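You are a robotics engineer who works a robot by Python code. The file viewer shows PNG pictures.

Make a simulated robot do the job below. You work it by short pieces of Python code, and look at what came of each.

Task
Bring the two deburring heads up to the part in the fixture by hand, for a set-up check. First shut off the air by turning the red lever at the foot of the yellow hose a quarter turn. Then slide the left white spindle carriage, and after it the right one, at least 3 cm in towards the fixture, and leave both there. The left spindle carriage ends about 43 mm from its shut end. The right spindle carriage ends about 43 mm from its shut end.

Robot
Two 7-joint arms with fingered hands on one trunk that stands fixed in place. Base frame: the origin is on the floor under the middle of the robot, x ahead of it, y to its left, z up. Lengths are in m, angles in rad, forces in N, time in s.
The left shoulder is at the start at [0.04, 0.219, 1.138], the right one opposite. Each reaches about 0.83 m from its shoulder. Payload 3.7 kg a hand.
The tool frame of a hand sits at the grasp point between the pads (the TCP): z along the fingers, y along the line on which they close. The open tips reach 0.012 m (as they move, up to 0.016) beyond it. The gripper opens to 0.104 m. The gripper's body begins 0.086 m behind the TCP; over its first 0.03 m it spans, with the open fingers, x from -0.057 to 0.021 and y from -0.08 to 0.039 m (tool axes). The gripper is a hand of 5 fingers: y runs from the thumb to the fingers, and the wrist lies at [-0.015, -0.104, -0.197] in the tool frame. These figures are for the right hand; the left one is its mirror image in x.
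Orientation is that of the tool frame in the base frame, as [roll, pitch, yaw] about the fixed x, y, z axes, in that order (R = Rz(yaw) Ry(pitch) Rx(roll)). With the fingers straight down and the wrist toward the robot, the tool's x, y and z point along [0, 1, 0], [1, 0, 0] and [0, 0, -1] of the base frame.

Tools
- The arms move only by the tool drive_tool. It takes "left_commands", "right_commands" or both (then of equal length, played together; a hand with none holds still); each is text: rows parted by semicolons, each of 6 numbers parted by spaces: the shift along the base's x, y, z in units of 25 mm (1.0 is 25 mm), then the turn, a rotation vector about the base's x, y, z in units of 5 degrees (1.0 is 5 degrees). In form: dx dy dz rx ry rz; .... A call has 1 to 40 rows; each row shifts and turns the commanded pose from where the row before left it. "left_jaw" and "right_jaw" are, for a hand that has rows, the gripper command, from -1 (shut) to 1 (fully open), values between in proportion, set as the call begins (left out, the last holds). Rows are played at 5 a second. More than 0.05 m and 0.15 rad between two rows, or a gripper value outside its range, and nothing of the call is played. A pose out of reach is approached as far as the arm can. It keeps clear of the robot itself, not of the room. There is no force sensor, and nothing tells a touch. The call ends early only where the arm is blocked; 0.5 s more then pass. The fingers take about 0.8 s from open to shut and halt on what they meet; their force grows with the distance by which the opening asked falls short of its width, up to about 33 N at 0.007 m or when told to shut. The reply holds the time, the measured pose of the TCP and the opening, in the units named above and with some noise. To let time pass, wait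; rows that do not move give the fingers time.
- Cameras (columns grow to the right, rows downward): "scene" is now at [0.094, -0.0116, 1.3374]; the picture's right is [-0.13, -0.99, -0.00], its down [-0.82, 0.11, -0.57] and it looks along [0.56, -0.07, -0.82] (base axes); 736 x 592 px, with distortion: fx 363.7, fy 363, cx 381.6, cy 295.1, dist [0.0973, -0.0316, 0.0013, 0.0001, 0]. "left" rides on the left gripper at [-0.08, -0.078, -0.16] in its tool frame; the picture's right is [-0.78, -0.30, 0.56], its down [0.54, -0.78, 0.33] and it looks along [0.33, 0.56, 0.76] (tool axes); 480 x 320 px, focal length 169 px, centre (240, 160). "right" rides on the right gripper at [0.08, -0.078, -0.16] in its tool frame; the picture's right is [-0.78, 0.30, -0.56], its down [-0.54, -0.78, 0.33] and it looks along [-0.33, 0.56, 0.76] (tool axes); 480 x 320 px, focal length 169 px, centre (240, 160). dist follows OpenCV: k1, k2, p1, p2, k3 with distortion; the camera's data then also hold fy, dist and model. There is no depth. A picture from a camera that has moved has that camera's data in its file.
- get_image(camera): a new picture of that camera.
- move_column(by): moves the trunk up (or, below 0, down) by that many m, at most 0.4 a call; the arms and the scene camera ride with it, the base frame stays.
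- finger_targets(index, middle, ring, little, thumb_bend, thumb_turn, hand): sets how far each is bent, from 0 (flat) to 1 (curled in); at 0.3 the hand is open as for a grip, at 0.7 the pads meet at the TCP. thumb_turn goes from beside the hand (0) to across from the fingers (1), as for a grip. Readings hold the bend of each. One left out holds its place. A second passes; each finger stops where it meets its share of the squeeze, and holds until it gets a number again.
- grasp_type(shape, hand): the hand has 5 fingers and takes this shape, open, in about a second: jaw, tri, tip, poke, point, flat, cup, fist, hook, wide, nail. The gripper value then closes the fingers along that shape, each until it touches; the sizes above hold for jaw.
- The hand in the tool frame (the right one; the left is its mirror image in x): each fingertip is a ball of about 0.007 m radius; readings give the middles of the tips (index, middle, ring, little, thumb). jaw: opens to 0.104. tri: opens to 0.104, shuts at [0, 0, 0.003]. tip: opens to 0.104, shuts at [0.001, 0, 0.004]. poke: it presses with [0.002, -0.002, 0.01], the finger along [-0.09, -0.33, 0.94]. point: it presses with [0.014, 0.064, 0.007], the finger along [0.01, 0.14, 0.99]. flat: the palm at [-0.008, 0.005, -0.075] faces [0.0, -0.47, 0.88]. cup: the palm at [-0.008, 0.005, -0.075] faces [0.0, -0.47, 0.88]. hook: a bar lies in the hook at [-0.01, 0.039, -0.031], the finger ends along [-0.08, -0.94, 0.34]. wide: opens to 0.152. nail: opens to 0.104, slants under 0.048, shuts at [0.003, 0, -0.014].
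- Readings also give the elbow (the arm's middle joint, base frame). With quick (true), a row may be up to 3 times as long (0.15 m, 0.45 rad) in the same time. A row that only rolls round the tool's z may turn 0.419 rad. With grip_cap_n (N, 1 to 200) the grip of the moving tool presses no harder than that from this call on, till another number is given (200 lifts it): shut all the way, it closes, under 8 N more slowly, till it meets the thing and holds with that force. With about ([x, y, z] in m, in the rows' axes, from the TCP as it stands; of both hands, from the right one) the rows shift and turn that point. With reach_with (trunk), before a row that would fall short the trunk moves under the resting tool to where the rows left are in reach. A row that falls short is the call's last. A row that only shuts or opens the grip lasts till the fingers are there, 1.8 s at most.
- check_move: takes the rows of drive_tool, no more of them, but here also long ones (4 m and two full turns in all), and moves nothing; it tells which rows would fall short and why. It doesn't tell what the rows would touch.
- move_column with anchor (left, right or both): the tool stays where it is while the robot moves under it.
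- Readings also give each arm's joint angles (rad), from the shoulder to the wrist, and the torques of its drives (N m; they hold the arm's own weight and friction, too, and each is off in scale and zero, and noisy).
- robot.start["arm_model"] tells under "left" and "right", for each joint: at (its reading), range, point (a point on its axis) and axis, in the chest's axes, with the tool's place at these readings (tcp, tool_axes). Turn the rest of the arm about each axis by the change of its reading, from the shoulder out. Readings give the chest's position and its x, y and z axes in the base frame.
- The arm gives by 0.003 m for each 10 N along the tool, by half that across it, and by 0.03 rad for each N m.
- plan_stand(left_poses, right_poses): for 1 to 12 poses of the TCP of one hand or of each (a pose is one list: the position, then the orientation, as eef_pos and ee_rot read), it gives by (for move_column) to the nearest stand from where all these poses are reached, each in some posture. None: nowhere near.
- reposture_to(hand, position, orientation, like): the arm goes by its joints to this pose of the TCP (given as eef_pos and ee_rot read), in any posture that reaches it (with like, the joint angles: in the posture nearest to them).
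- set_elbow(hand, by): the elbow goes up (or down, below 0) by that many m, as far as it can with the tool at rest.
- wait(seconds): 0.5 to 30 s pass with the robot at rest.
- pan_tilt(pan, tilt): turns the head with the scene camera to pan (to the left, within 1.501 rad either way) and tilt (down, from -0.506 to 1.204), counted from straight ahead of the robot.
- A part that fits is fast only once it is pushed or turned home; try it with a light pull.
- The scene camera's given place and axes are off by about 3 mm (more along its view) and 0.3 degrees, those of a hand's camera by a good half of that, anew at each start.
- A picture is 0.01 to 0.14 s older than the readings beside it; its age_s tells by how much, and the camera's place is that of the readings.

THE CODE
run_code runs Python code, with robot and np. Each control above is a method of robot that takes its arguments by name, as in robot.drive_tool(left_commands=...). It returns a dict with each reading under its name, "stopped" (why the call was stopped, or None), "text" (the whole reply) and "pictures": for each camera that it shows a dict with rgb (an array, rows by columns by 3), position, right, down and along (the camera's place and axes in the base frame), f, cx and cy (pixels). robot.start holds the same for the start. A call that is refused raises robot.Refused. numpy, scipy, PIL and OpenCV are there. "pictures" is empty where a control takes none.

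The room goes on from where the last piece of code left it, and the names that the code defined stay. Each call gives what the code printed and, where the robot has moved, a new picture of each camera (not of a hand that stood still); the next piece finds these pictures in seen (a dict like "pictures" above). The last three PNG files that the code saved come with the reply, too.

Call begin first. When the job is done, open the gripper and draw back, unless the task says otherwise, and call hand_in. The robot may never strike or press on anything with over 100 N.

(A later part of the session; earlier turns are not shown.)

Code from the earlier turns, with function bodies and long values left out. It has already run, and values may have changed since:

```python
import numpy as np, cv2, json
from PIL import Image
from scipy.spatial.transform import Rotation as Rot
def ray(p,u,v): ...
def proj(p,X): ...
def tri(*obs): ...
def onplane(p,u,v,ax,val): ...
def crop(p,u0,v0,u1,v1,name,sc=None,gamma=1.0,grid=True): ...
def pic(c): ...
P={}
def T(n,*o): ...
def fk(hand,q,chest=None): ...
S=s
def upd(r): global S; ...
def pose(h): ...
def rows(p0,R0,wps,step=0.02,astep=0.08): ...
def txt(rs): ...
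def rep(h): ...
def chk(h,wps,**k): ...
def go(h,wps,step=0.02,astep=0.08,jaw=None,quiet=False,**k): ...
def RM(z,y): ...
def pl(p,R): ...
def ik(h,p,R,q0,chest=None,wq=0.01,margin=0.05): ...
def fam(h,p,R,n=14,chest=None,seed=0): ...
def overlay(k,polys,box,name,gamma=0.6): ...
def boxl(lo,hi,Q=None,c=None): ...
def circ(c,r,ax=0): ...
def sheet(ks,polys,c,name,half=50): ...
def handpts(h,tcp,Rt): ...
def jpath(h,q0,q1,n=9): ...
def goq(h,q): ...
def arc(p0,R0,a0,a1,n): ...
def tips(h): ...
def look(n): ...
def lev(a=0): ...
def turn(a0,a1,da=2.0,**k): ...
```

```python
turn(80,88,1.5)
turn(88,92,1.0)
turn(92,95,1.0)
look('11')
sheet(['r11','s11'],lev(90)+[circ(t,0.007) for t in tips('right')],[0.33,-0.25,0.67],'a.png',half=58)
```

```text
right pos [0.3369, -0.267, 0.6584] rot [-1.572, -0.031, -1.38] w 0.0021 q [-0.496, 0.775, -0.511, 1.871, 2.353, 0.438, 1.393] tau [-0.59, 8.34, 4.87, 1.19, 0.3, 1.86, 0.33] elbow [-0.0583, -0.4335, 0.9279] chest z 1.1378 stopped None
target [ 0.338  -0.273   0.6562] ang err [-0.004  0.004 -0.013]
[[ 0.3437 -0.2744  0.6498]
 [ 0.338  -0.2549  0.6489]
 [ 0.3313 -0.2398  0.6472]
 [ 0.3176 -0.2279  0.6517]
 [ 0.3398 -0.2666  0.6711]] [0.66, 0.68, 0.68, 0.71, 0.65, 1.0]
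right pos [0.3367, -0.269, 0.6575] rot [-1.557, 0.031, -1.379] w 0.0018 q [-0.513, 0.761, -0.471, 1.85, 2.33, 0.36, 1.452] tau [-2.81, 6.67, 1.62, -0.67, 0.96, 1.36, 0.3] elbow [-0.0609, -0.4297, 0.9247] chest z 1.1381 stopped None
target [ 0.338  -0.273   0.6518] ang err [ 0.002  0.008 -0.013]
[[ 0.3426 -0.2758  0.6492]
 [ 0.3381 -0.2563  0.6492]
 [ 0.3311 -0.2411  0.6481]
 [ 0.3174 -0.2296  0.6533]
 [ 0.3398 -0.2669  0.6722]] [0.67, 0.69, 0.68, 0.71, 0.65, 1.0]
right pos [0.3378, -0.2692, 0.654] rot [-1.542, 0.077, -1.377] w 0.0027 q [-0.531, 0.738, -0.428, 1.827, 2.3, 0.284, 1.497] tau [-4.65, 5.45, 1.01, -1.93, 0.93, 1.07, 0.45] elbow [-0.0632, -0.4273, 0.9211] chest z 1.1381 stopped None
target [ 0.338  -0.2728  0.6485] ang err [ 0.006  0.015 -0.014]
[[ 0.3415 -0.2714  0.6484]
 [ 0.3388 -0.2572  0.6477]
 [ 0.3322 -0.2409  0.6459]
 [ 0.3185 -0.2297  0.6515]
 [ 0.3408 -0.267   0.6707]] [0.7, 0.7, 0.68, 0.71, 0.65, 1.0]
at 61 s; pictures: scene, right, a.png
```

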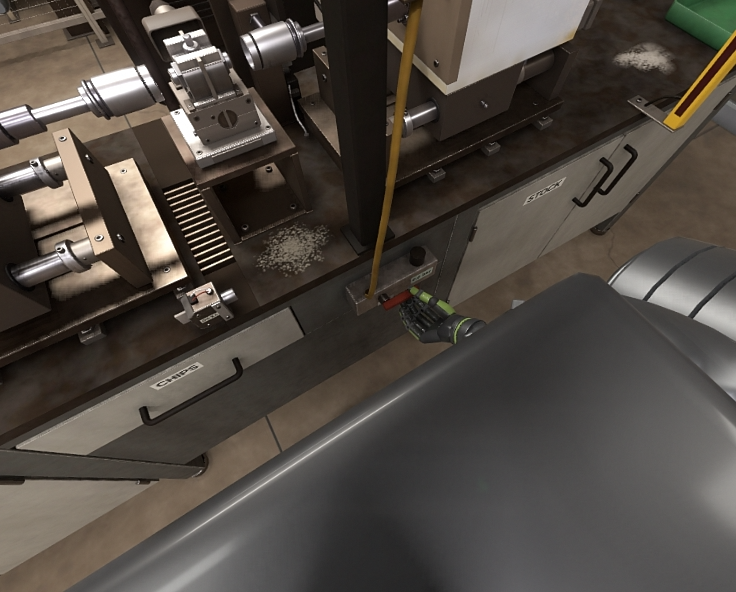

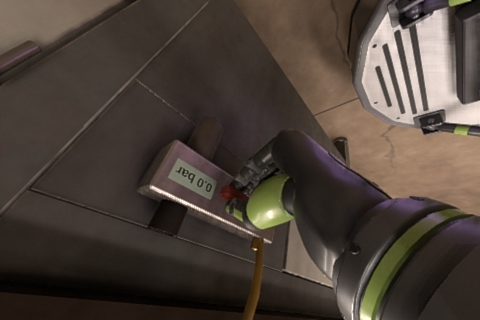

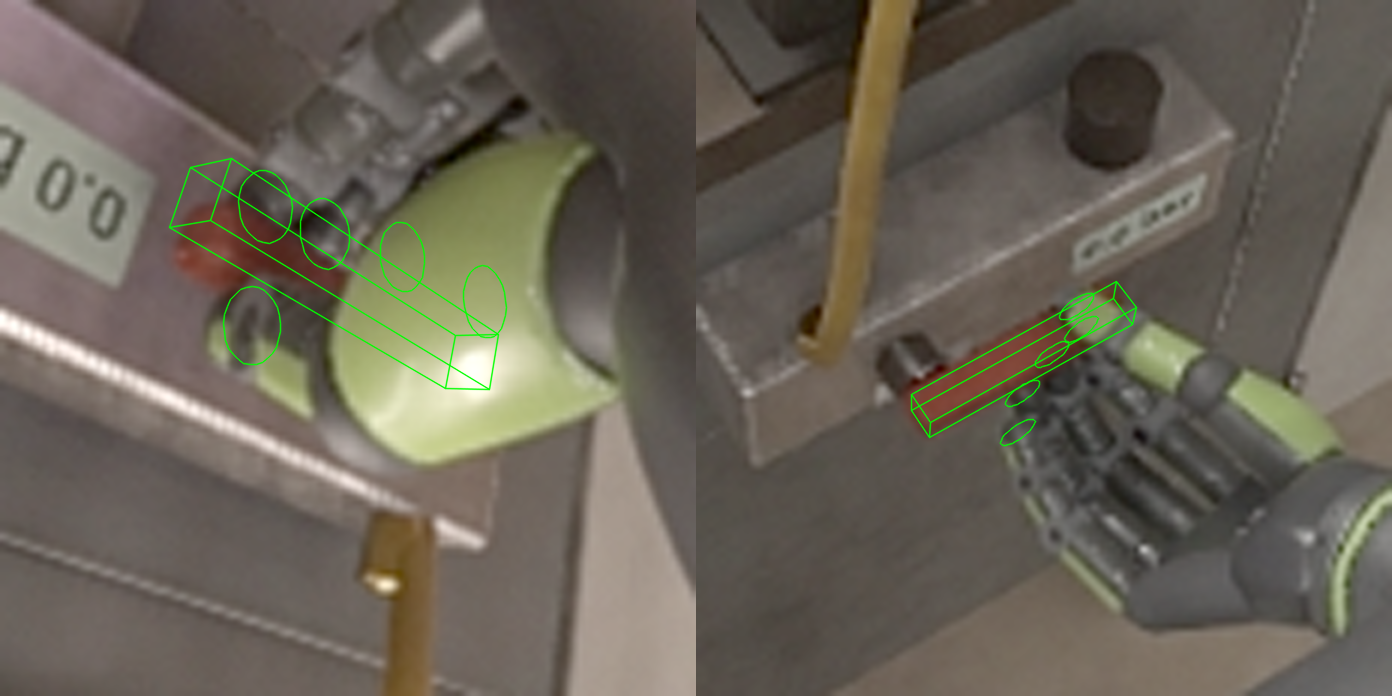

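```python
turn(95,91,1.0)
p,R=pose('right')
r=upd(robot.drive_tool(right_commands='0 0 0 0 0 0;0 0 0 0 0 0;0 0 0 0 0 0;0 0 0 0 0 0',right_jaw=-0.3));rep('right');print(tips('right'))
p,R=pose('right')
go('right',[(p+[-0.05,0,0.002],R)],step=0.01)
go('right',[([0.27,-0.22,0.62],R)])
upd(robot.wait(seconds=0.5))
look('12')
sheet(['r12','s12'],lev(90),[0.33,-0.25,0.66],'a.png',half=58)
```

```text
right pos [0.3379, -0.269, 0.6569] rot [-1.563, 0.017, -1.378] w 0.0029 q [-0.506, 0.768, -0.483, 1.854, 2.339, 0.377, 1.438] tau [-1.03, 7.39, 3.35, 1.0, 0.63, 1.65, 0.38] elbow [-0.0553, -0.4334, 0.9236] chest z 1.1381 stopped None
target [ 0.338  -0.273   0.6529] ang err [-0.001  0.005 -0.015]
[[ 0.3431 -0.2737  0.6496]
 [ 0.3395 -0.2575  0.6493]
 [ 0.333  -0.2401  0.6475]
 [ 0.3186 -0.2297  0.6521]
 [ 0.3412 -0.2681  0.672 ]] [0.7, 0.69, 0.68, 0.71, 0.65, 1.0]
right pos [0.3385, -0.2709, 0.6532] rot [-1.569, 0.015, -1.382] w 0.0369 q [-0.503, 0.766, -0.485, 1.843, 2.342, 0.379, 1.44] tau [0.5, 5.65, 2.69, 5.49, -0.29, -0.08, -0.01] elbow [-0.0562, -0.4328, 0.9243] chest z 1.1379 stopped None
[[ 0.3432 -0.2762  0.6281]
 [ 0.3392 -0.2591  0.628 ]
 [ 0.3341 -0.2433  0.6278]
 [ 0.3185 -0.2312  0.626 ]
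 [ 0.3412 -0.2702  0.6797]]
right pos [0.2877, -0.2733, 0.6547] rot [-1.568, 0.016, -1.383] w 0.0369 q [-0.714, 0.695, -0.347, 1.894, 2.135, 0.311, 1.527] tau [-2.37, 4.26, 2.42, 5.96, -0.34, -0.07, 0.05] elbow [-0.1091, -0.4157, 0.9385] chest z 1.1378 stopped None
right pos [0.2683, -0.2181, 0.6205] rot [-1.567, 0.016, -1.384] w 0.0369 q [-0.689, 0.476, -0.386, 1.782, 1.936, 0.279, 1.532] tau [-2.73, 2.38, 0.78, 5.71, -0.37, -0.12, 0.03] elbow [-0.1271, -0.3584, 0.9054] chest z 1.1378 stopped None
at 68 s; pictures: scene, right, a.png
```

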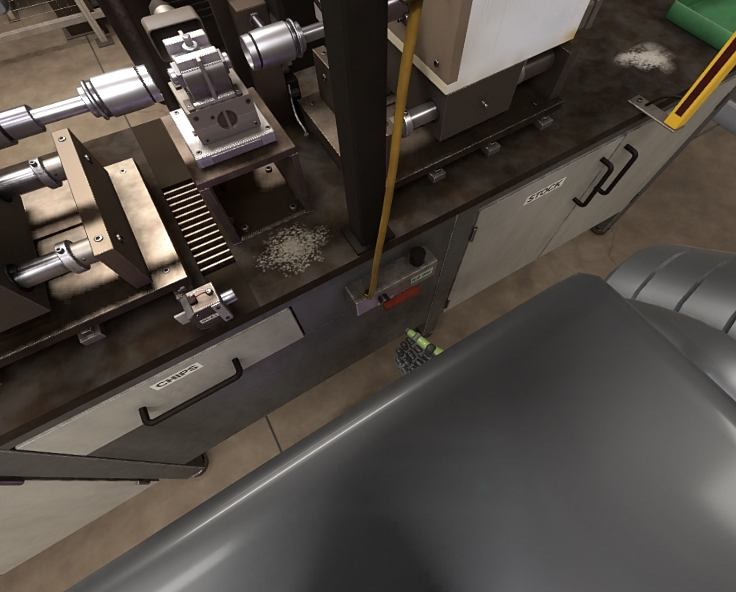

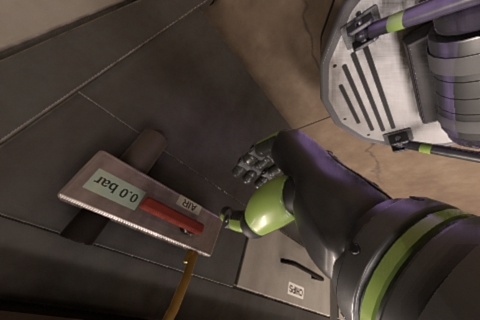

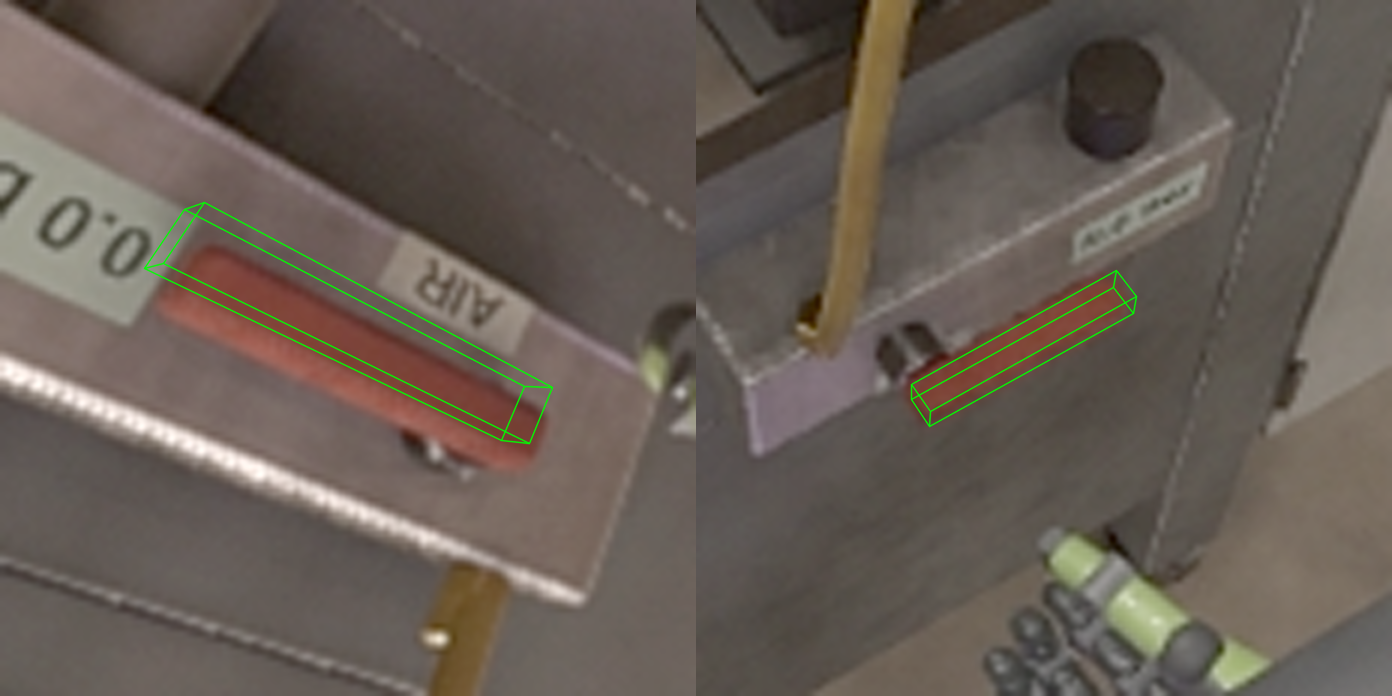

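```python
def ortho(p,o,eu,ev,W,H,res,gamma=0.7):
    U,V=np.meshgrid(np.arange(int(W/res)),np.arange(int(H/res)))
    X=np.array(o)+res*(U[...,None]*np.array(eu)+V[...,None]*np.array(ev))
    uv=proj(p,X.reshape(-1,3)).reshape(U.shape+(2,)).astype(np.float32)
    im=cv2.remap(p['rgb'],uv[...,0],uv[...,1],cv2.INTER_CUBIC)
    return (255*(im/255.)**gamma).astype(np.uint8)
im=ortho(P['r12'],[0.336,-0.14,0.71],[0,-1,0],[0,0,-1],0.22,0.1,0.0002)
m=(im[...,0].astype(int)-im[...,1]>45)&(im[...,1].astype(int)-im[...,2]<25)
ys,xs=np.nonzero(m);k=(xs>400)&(xs<680);print('slope deg',np.degrees(np.arctan(np.polyfit(xs[k],ys[k],1)[0])))
for y in range(0,500,50): cv2.line(im,(0,y),(1100,y),(0,255,0),1)
Image.fromarray(im).save('a.png')
```

```text
slope deg 0.13517076072685943
at 68 s; pictures: a.png
```

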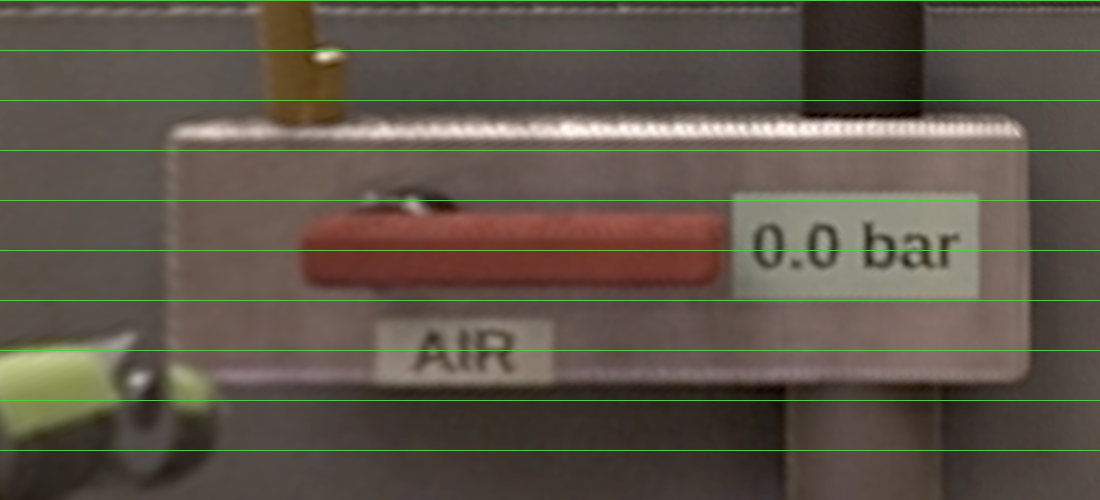

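```python
go('right',[([0.25,-0.42,0.72],None)])
upd(robot.pan_tilt(pan=-0.75,tilt=0.55));P['sR0']=pic('scene')
upd(robot.pan_tilt(pan=-0.15,tilt=0.6));P['sC0']=pic('scene')
crop(P['sR0'],200,150,560,420,'a.png',gamma=0.7)
crop(P['sC0'],150,220,510,450,'b.png',gamma=0.7)
for uv in [(527,208),(516,259),(470,218),(433,230),(420,297)]: print(uv,onplane(P['s1'],*uv,0,0.486))
```

```text
right pos [0.249, -0.4194, 0.7194] rot [-1.569, 0.015, -1.385] w 0.0369 q [-1.082, 0.592, 0.37, 1.916, 2.005, -0.26, 1.717] tau [-4.27, 3.83, 3.52, 4.85, 0.21, 0.2, -0.06] elbow [-0.1791, -0.4014, 1.0003] chest z 1.1378 stopped None
(527, 208) [ 0.486  -0.6579  1.0641]
(516, 259) [ 0.486  -0.6675  0.9464]
(470, 218) [ 0.486  -0.5029  1.0865]
(433, 230) [ 0.486  -0.4202  1.0884]
(420, 297) [ 0.486  -0.4042  0.9586]
at 74 s; pictures: scene, right, a.png, b.png
```

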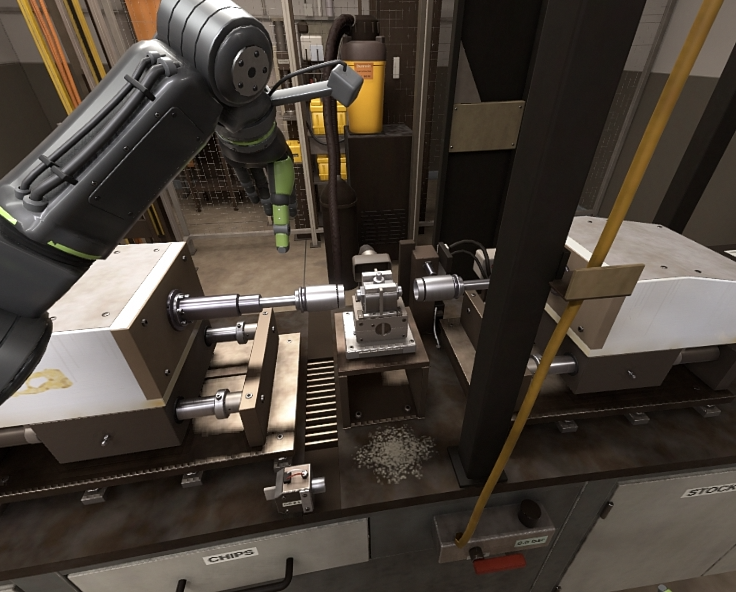

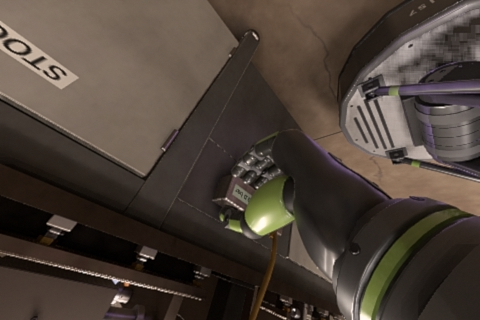

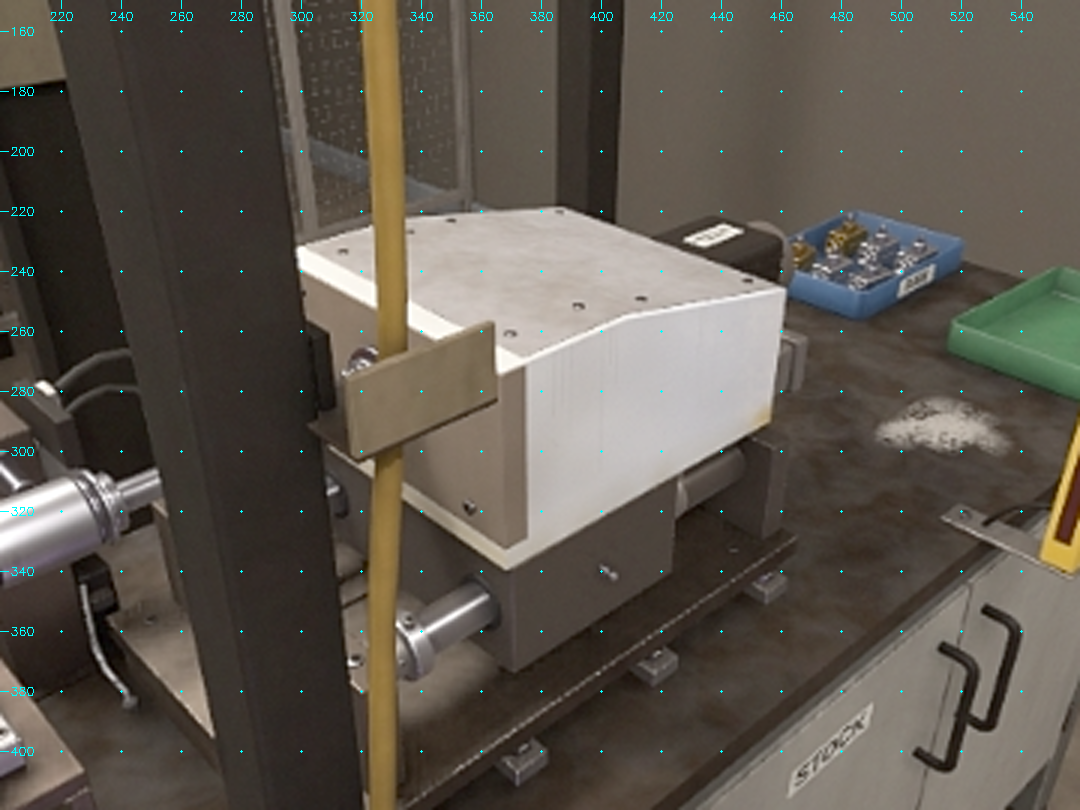

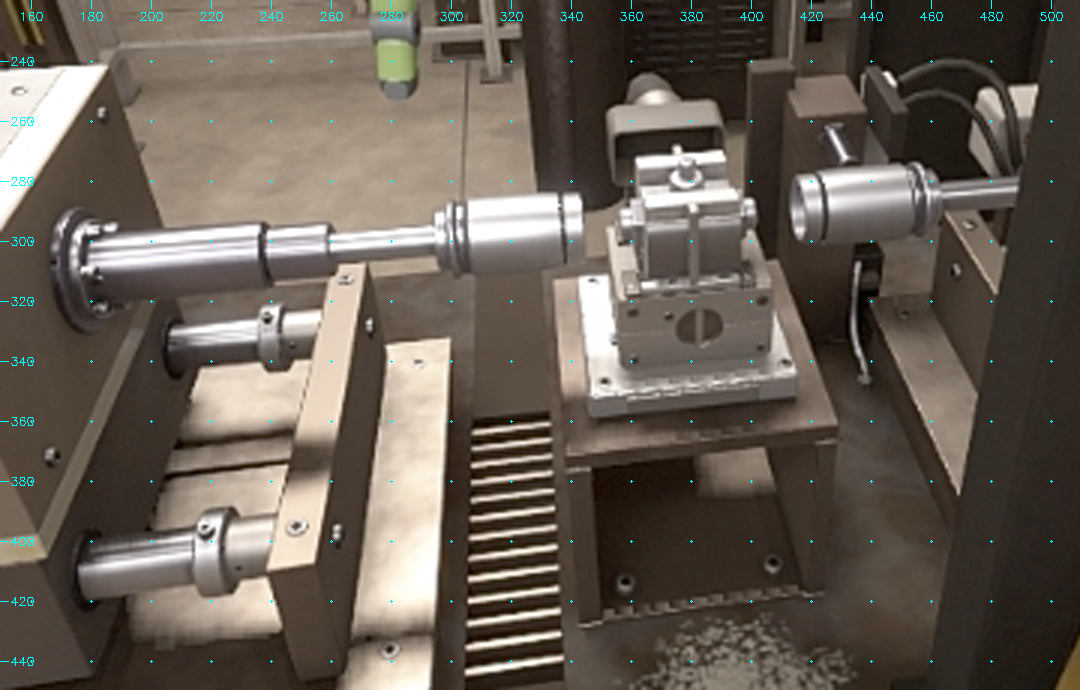

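```python
p=P['sC0']
for n,uv in [('L head end',(342.5,295)),('part L',(357,294)),('clamp L',(364.5,294)),('part R',(401,291)),('R head',(416.5,289)),('L flange',(177,309))]: print(n,onplane(p,*uv,0,0.604))
for n,uv in [('saddle',(178,410)),('collar L',(217,404)),('collar R',(226,403))]: print(n,onplane(p,*uv,0,0.515))
im=np.vstack([ortho(p,[0.604,0.28,1.09],[0,-1,0],[0,0,-1],0.56,0.12,0.0004),ortho(p,[0.515,0.28,0.97],[0,-1,0],[0,0,-1],0.56,0.12,0.0004)])
for i in range(0,1400,50): cv2.line(im,(i,0),(i,10),(0,255,0),1);cv2.putText(im,'%d'%round(280-i*0.4),(i-10,22),0,.4,(0,255,0),1);cv2.line(im,(i,295),(i,310),(0,255,0),1)
Image.fromarray(im).save('a.png')
print(S['left_eef_pos'],S['left_joint angles'])
chk('left',[([0.5,0.2,1.25],None),([0.42,0.42,1.25],None),([0.45,0.54,1.22],None)])
```

```text
L head end [ 0.604  -0.0259  1.0317]
part L [ 0.604  -0.0496  1.0313]
clamp L [ 0.604 -0.062  1.03 ]
part R [ 0.604  -0.1235  1.0297]
R head [ 0.604  -0.1499  1.031 ]
L flange [0.604  0.2225 1.0322]
saddle [0.515  0.2297 0.9111]
collar L [0.515  0.1756 0.9126]
collar R [0.515  0.163  0.9121]
[0.5867, 0.0459, 1.168] [1.696, 0.173, -0.946, 1.232, 0.894, -1.826, 0.801]
every row is in reach
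left fingertips at the last pose, as now bent (base frame): [[0.508, 0.535, 1.217], [0.509, 0.552, 1.216], [0.51, 0.569, 1.22], [0.507, 0.584, 1.239], [0.391, 0.541, 1.218]]
at 74 s; pictures: scene, a.png
```

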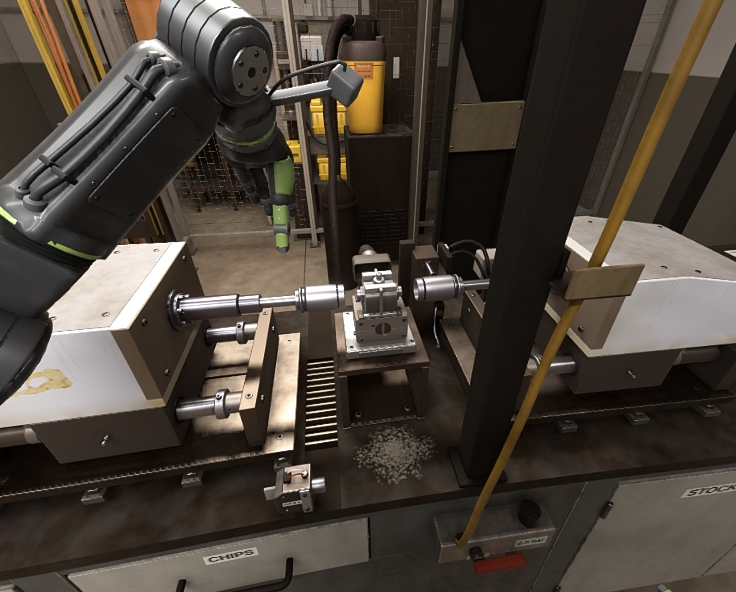

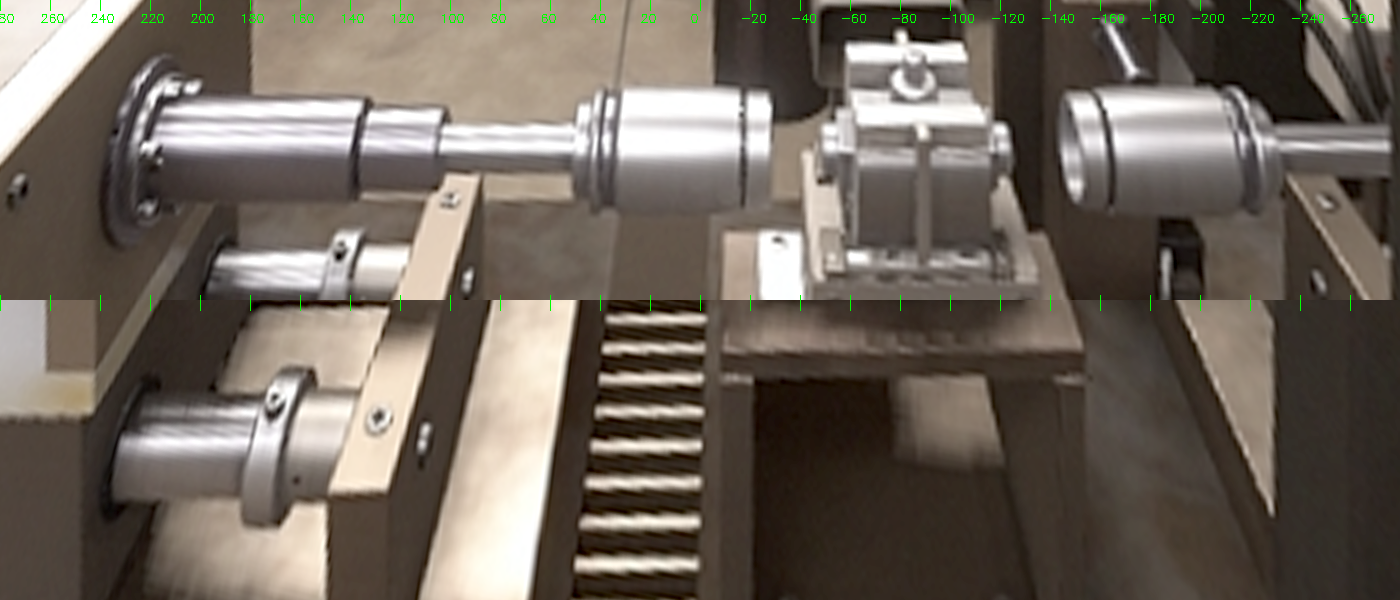

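```python
RpL=RM([0.47,-0.88,0],[0.88,0.47,0]);RpR=RM([0.47,0.88,0],[0.88,-0.47,0])
print('L');a=fam('left',[0.43,0.43,1.01],RpL,n=10)
print('R');a=fam('right',[0.43,-0.605,1.01],RpR,n=10)
chk('left',[([0.5,0.2,1.22],None),([0.36,0.40,1.2],None),([0.33,0.42,1.05],RpL),([0.43,0.45,1.01],RpL),([0.43,0.38,1.01],RpL)])
q=np.array(S['left_joint angles'])
p0,R0=pose('left')
def sim(h,wps,step=0.05,astep=0.2):
    q=np.array(S[h+'_joint angles']);p,R=pose(h)
    for r in rows(p,R,wps,step,astep):
        p=p+r[:3]*0.025;R=Rot.from_rotvec(r[3:]*np.radians(5))*R
        q,e=ik(h,p,R,q);tc,Rt,pts,_=fk(h,q);print(p.round(2),q.round(2),'e %.3f'%e,'elb',pts[3].round(2),'wr',pts[5].round(2))
sim('left',[([0.5,0.2,1.22],None),([0.36,0.40,1.2],None),([0.33,0.42,1.05],RpL),([0.43,0.45,1.01],RpL)],0.08,0.3)
```

```text
L
[-0.01  1.86 -0.83  1.76 -1.94 -0.95 -1.2 ] elbow [0.05 0.53 1.21] wr [0.24 0.55 1.  ]
[ 0.03  0.45  0.86  1.76  1.67 -1.25  0.58] elbow [0.06 0.37 0.86] wr [0.24 0.55 1.  ]
[ 0.24  0.31  1.    1.76  1.48 -1.51  0.58] elbow [0.12 0.33 0.85] wr [0.24 0.55 1.  ]
[ 0.65  0.13  1.31  1.76  1.09 -1.96  0.45] elbow [0.23 0.28 0.89] wr [0.24 0.55 1.  ]
[ 0.65  0.13  1.31  1.76  1.09 -1.96  0.45] elbow [0.23 0.28 0.89] wr [0.24 0.55 1.  ]
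[ 1.03  1.76 -1.62  1.76  0.86  0.71  2.13] elbow [0.   0.54 1.16] wr [0.24 0.55 1.  ]
[ 0.2   1.82 -0.98  1.76  1.12  0.88  1.98] elbow [0.04 0.53 1.2 ] wr [0.24 0.55 1.  ]
[-0.4   0.83  0.66  1.76 -0.91  0.74 -2.8 ] elbow [-0.03  0.46  0.94] wr [0.24 0.55 1.  ]
[-0.22  0.66  0.72  1.76 -1.18  0.94 -2.65] elbow [0.   0.43 0.9 ] wr [0.24 0.55 1.  ]
[-0.12  0.58  0.77  1.76 -1.31  1.06 -2.6 ] elbow [0.02 0.4  0.88] wr [0.24 0.55 1.  ]
R
[ 0.13  1.5  -0.62  0.87 -2.69 -1.21 -0.45] elbow [ 0.06 -0.53  1.11] wr [ 0.24 -0.73  0.99]
[ 0.49  0.79  1.05  0.87  1.49 -1.66  0.2 ] elbow [ 0.15 -0.46  0.96] wr [ 0.24 -0.73  1.  ]
[ 0.73  0.72  1.31  0.87  1.06 -1.85  0.14] elbow [ 0.19 -0.44  0.97] wr [ 0.24 -0.73  0.99]
[ 0.88  0.7   1.48  0.87  0.76 -1.96  0.05] elbow [ 0.22 -0.44  0.99] wr [ 0.24 -0.73  0.99]
[ 0.88  0.7   1.48  0.87  0.76 -1.96  0.05] elbow [ 0.22 -0.44  0.99] wr [ 0.24 -0.73  0.99]
[ 0.73  1.53 -1.32  0.87  0.56  1.23  2.65] elbow [ 0.06 -0.53  1.12] wr [ 0.24 -0.73  1.  ]
[-1.06  1.85 -0.16  0.87  1.23  1.46  2.46] elbow [ 0.12 -0.52  1.16] wr [ 0.24 -0.73  1.  ]
[ 0.34  0.86  0.88  0.87 -1.38  1.53 -2.95] elbow [ 0.12 -0.47  0.96] wr [ 0.24 -0.73  1.  ]
[ 0.35  0.86  0.89  0.87 -1.39  1.53 -2.95] elbow [ 0.12 -0.47  0.96] wr [ 0.24 -0.73  1.  ]
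[ 0.35  0.86  0.89  0.87 -1.39  1.54 -2.95] elbow [ 0.12 -0.47  0.96] wr [ 0.24 -0.73  1.  ]
every row is in reach
left fingertips at the last pose, as now bent (base frame): [[0.483, 0.406, 1.016], [0.484, 0.406, 0.999], [0.483, 0.41, 0.982], [0.471, 0.425, 0.966], [0.379, 0.352, 1.01]]
[0.56 0.1  1.19] [ 1.69  0.3  -0.89  1.39  0.95 -1.91  0.79] e 0.000 elb [0.34 0.3  1.19] wr [0.45 0.11 1.38]
[0.53 0.15 1.2 ] [ 1.73  0.46 -0.88  1.51  1.08 -1.96  0.8 ] e 0.000 elb [0.32 0.35 1.2 ] wr [0.42 0.16 1.4 ]
[0.5  0.2  1.22] [ 1.8   0.63 -0.92  1.6   1.22 -1.96  0.78] e 0.000 elb [0.29 0.39 1.21] wr [0.4  0.21 1.42]
[0.46 0.25 1.22] [ 1.8   0.82 -0.91  1.73  1.33 -1.96  0.77] e 0.000 elb [0.26 0.44 1.2 ] wr [0.36 0.26 1.41]
[0.43 0.3  1.21] [ 1.79  1.   -0.86  1.82  1.42 -1.96  0.71] e 0.000 elb [0.22 0.48 1.19] wr [0.33 0.31 1.41]
[0.39 0.35 1.21] [ 1.76  1.17 -0.81  1.87  1.5  -1.95  0.62] e 0.000 elb [0.17 0.51 1.18] wr [0.29 0.36 1.4 ]
[0.36 0.4  1.2 ] [ 1.74  1.35 -0.77  1.89  1.58 -1.92  0.49] e 0.000 elb [0.12 0.53 1.17] wr [0.26 0.41 1.4 ]
[0.35 0.4  1.18] [ 1.68  1.6  -0.86  1.93  1.77 -1.6   0.56] e 0.000 elb [0.04 0.54 1.15] wr [0.24 0.46 1.36]
[0.35 0.41 1.15] [ 1.68  1.82 -1.06  1.98  1.95 -1.28  0.55] e 0.000 elb [-0.03  0.53  1.14] wr [0.22 0.5  1.3 ]
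[0.34 0.41 1.13] [ 1.74  1.99 -1.31  2.01  2.12 -1.02  0.49] e 0.000 elb [-0.07  0.52  1.12] wr [0.2  0.53 1.24]
[0.34 0.41 1.1 ] [ 1.85  2.11 -1.58  2.03  2.3  -0.84  0.38] e 0.000 elb [-0.1  0.5  1.1] wr [0.18 0.55 1.18]
[0.33 0.42 1.08] [ 2.01  2.23 -1.85  2.04  2.46 -0.74  0.28] e 0.000 elb [-0.12  0.48  1.06] wr [0.16 0.55 1.11]
[0.33 0.42 1.05] [ 2.18  2.37 -2.09  2.03  2.57 -0.7   0.2 ] e 0.000 elb [-0.13  0.45  1.01] wr [0.14 0.54 1.04]
[0.38 0.43 1.03] [ 2.34  2.24 -2.28  1.87  2.59 -0.66  0.14] e 0.000 elb [-0.09  0.48  1.  ] wr [0.19 0.56 1.02]
[0.43 0.45 1.01] [ 2.57  2.15 -2.5   1.69  2.61 -0.66  0.07] e 0.000 elb [-0.04  0.49  0.99] wr [0.24 0.57 1.  ]
at 74 s; pictures: scene
```

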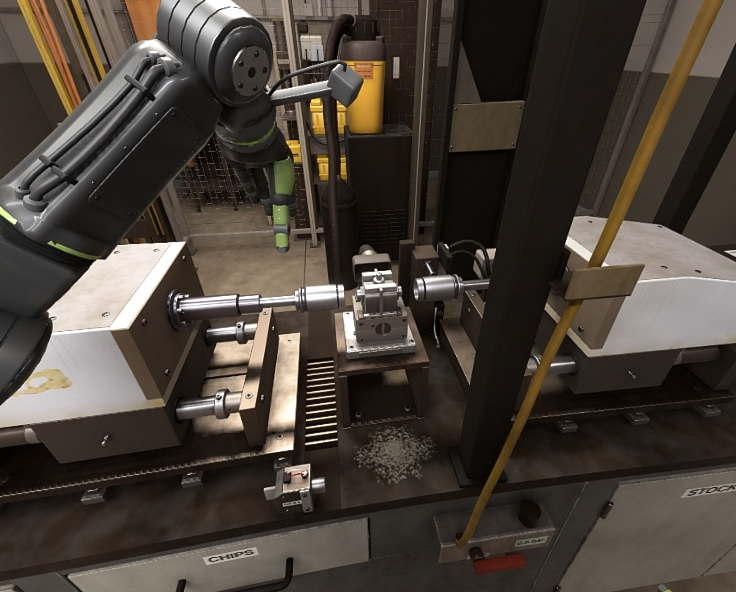

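```python
print(onplane(P['s2'],142,355,0,0.33),onplane(P['s2'],5,95,0,0.33))
go('left',[([0.5,0.2,1.22],None),([0.35,0.36,1.19],None)])
go('left',[([0.32,0.38,1.05],RpL)])
upd(robot.pan_tilt(pan=0.6,tilt=0.55));P['sL0']=pic('scene');P['l1']=pic('left')
crop(P['sL0'],150,150,650,480,'a.png',gamma=0.7)
```

```text
[0.33   0.7053 0.8184] [0.33   0.6623 1.2757]
left pos [0.3497, 0.3627, 1.19] rot [-3.141, 0.0, 1.568] w 0.1036 q [1.911, 1.377, -0.97, 2.019, 1.651, -1.868, 0.635] tau [4.67, -3.0, 5.37, -2.42, -0.22, 0.62, 0.26] elbow [0.1086, 0.5265, 1.1748] chest z 1.1386 stopped None
left pos [0.321, 0.3779, 1.0504] rot [-1.904, 1.564, -2.985] w 0.104 q [2.173, 2.445, -2.11, 2.187, 2.464, -0.623, 0.291] tau [-3.01, -5.49, 6.84, 2.65, 0.46, 0.5, 0.16] elbow [-0.1469, 0.4363, 0.9995] chest z 1.1363 stopped None
at 86 s; pictures: scene, right, left, a.png
```

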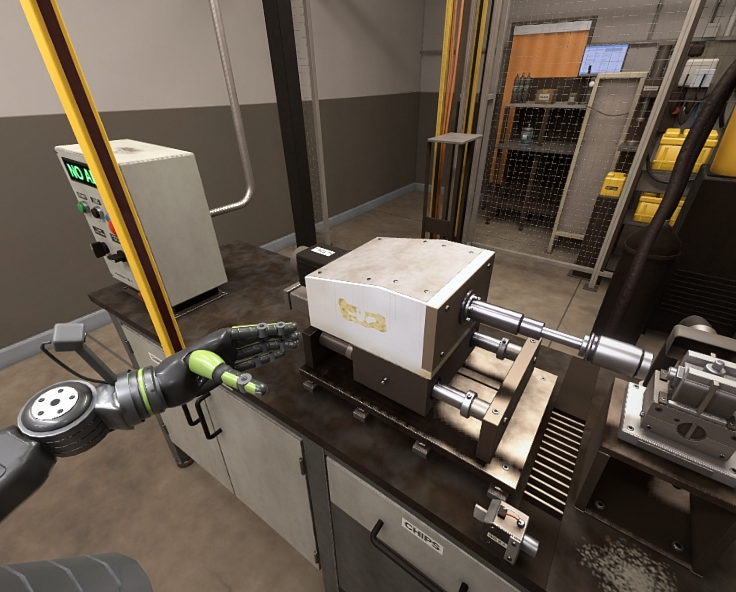

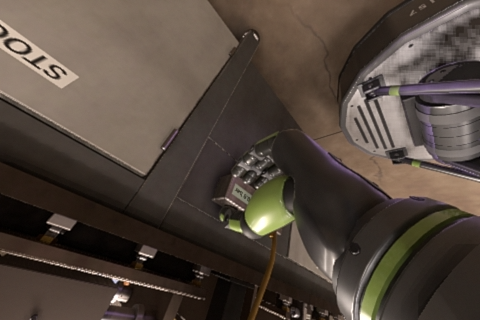

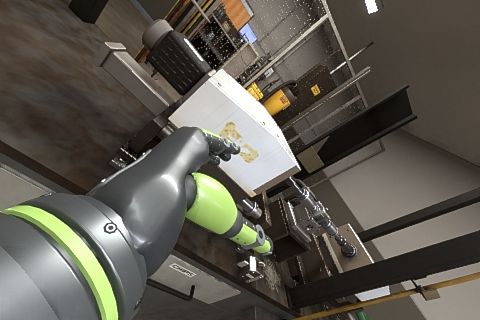

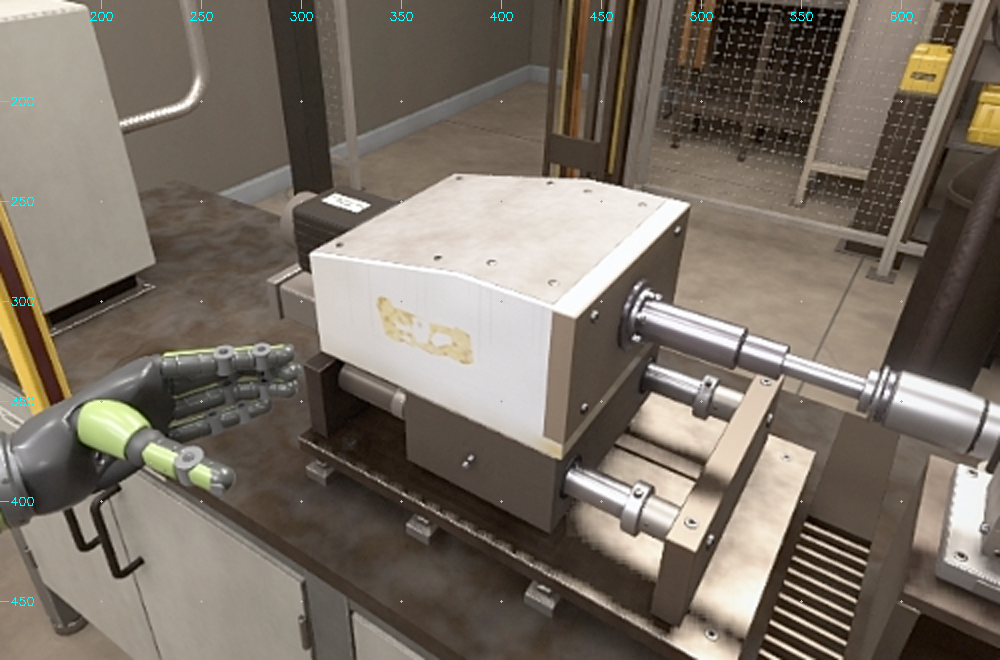

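```python
upd(robot.grasp_type(shape='flat',hand='left'));print(S['left_fingertips'],S['left_bend'])
go('left',[([0.34,0.48,1.02],RpL)])
upd(robot.wait(seconds=0.5));print(tips('left'))
P['l2']=pic('left');P['sL1']=pic('scene')
crop(P['l2'],120,20,400,260,'a.png',gamma=0.7)
crop(P['l1'],80,0,360,240,'b.png',gamma=0.7)
crop(P['sL1'],240,220,520,440,'c.png',gamma=0.7)
```

```text
[[-0.0113, 0.0908, -0.0187], [0.0109, 0.1015, -0.0156], [0.0315, 0.0917, -0.0176], [0.0532, 0.071, -0.0301], [-0.0454, 0.0528, -0.0451]] [0.04, 0.03, 0.05, 0.07, 0.33, 0.14]
left pos [0.3391, 0.4801, 1.0193] rot [1.468, 1.567, 0.388] w 0.0004 q [2.36, 2.335, -2.173, 1.744, 2.552, -0.895, 0.134] tau [-2.0, -7.71, 7.42, 3.5, 0.66, 0.44, 0.05] elbow [-0.0982, 0.4589, 0.983] chest z 1.1363 stopped None
[[0.4125 0.5462 1.032 ]
 [0.4232 0.5471 1.0079]
 [0.414  0.5476 0.9872]
 [0.3889 0.5476 0.964 ]
 [0.3663 0.5467 1.0603]]
at 89 s; pictures: scene, left, a.png, b.png, c.png
```

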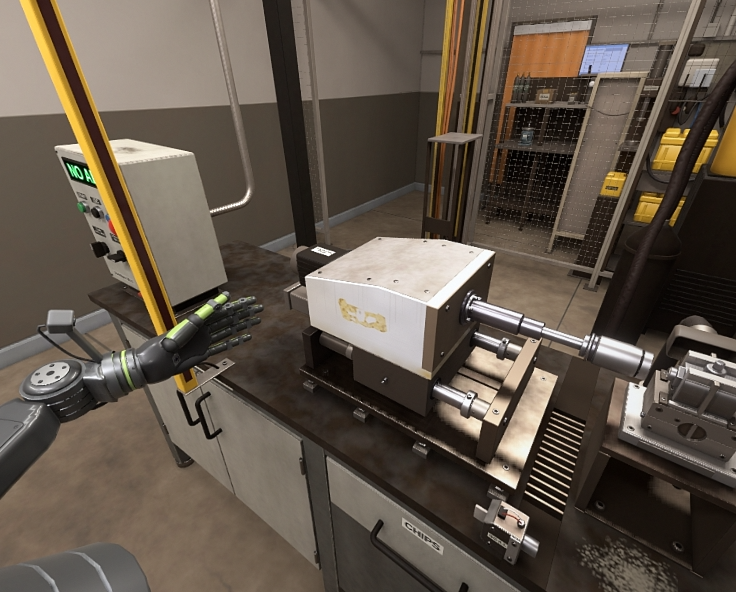

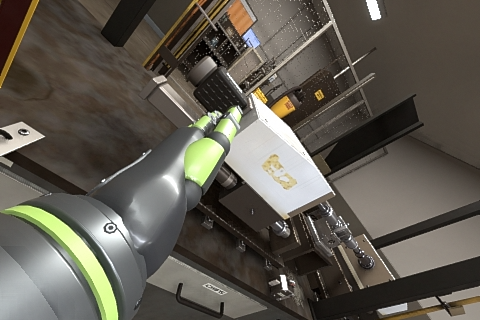

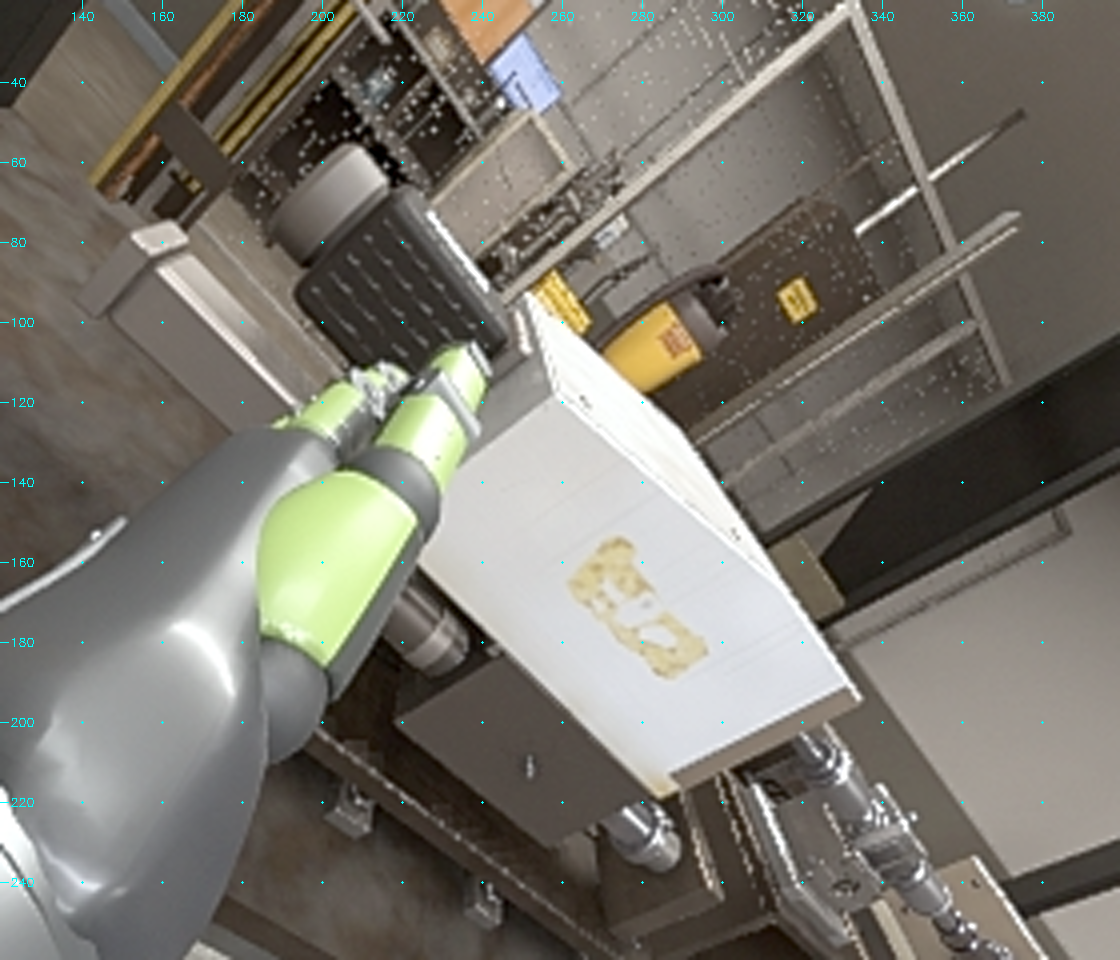

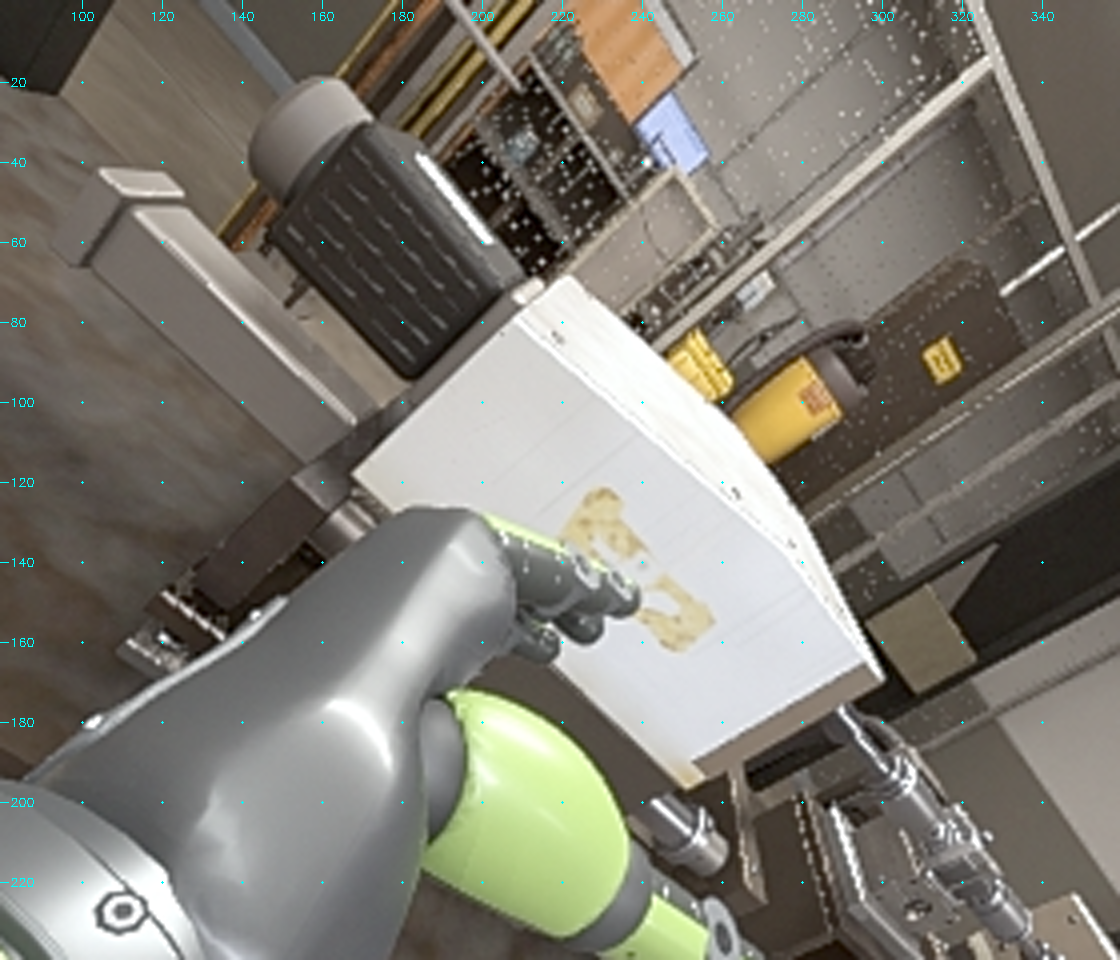

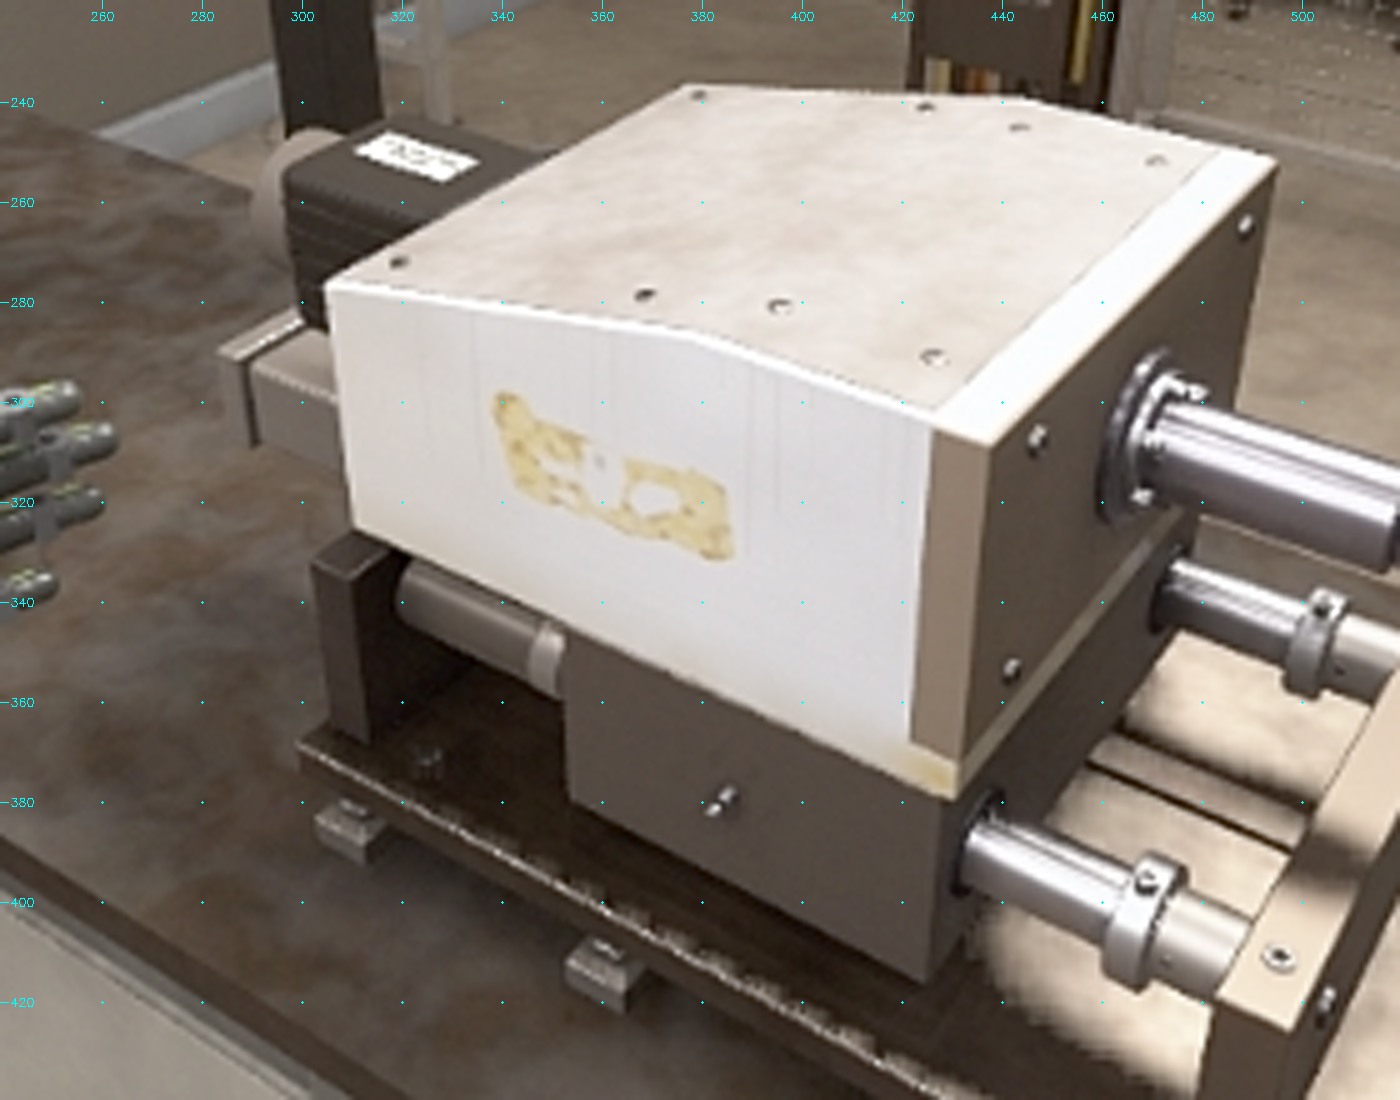

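```python
T('outer top',('sL1',305,276.5),('l1',207.5,78.5),('l2',258.5,118))
T('outer bot',('sL1',310,324.5),('l1',168,117.5))
T('inner top',('sL1',437.5,308),('l1',300.5,169),('l2',334.5,194))
T('inner bot',('sL1',430,379.5),('l1',251,196.5),('l2',283.5,219))
T('motor rear bot',('sL1',299,281),('l1',147,57),('l2',193.5,93))
T('cyl end top',('sL1',283.5,290),('l1',104.5,42),('l2',152.5,77))
T('rear plate top front outer',('sL1',302,332),('l1',152,118.5))
T('saddle outer bot',('sL1',354,380),('l2',218,200))
T('saddle inner bot',('sL1',424.5,416.5),('l2',257,231.5))
T('nipple',('sL1',382.3,381.3),('l2',252,211))
T('top screw outer',('sL1',319.3,272),('l1',219,83.5),('l2',265.7,119.5))
im=np.vstack([ortho(P[k],[0.515,0.54,0.96],[0,-1,0],[0,0,-1],0.42,0.1,0.0003) for k in ('sL1','l2')])
for i in range(0,1400,67): cv2.line(im,(i,0),(i,10),(0,255,0),1);cv2.putText(im,'%d'%round(540-i*0.3),(i-10,22),0,.4,(0,255,0),1);cv2.line(im,(i,325),(i,340),(0,255,0),1)
Image.fromarray(im).save('a.png')
```

```text
outer top [0.4893 0.4892 1.0622] [0.0023, 0.0013, 0.0016]
outer bot [0.4884 0.4895 0.956 ] [0.0015, 0.0015]
inner top [0.4889 0.2276 1.0934] [0.0028, 0.0006, 0.0025]
inner bot [0.4893 0.2288 0.9553] [0.0018, 0.0007, 0.0012]
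motor rear bot [0.566  0.5937 0.9816] [0.0007, 0.0014, 0.0012]
cyl end top [0.5792 0.6662 0.9324] [0.0033, 0.0005, 0.0029]
rear plate top front outer [0.4813 0.5069 0.9352] [0.0016, 0.0016]
saddle outer bot [0.4896 0.3859 0.8675] [0.0026, 0.0026]
saddle inner bot [0.4871 0.2316 0.8711] [0.0023, 0.0023]
nipple [0.479  0.313  0.9142] [0.0031, 0.0031]
top screw outer [0.5083 0.4715 1.0686] [0.0024, 0.0006, 0.002]
at 89 s; pictures: a.png
```

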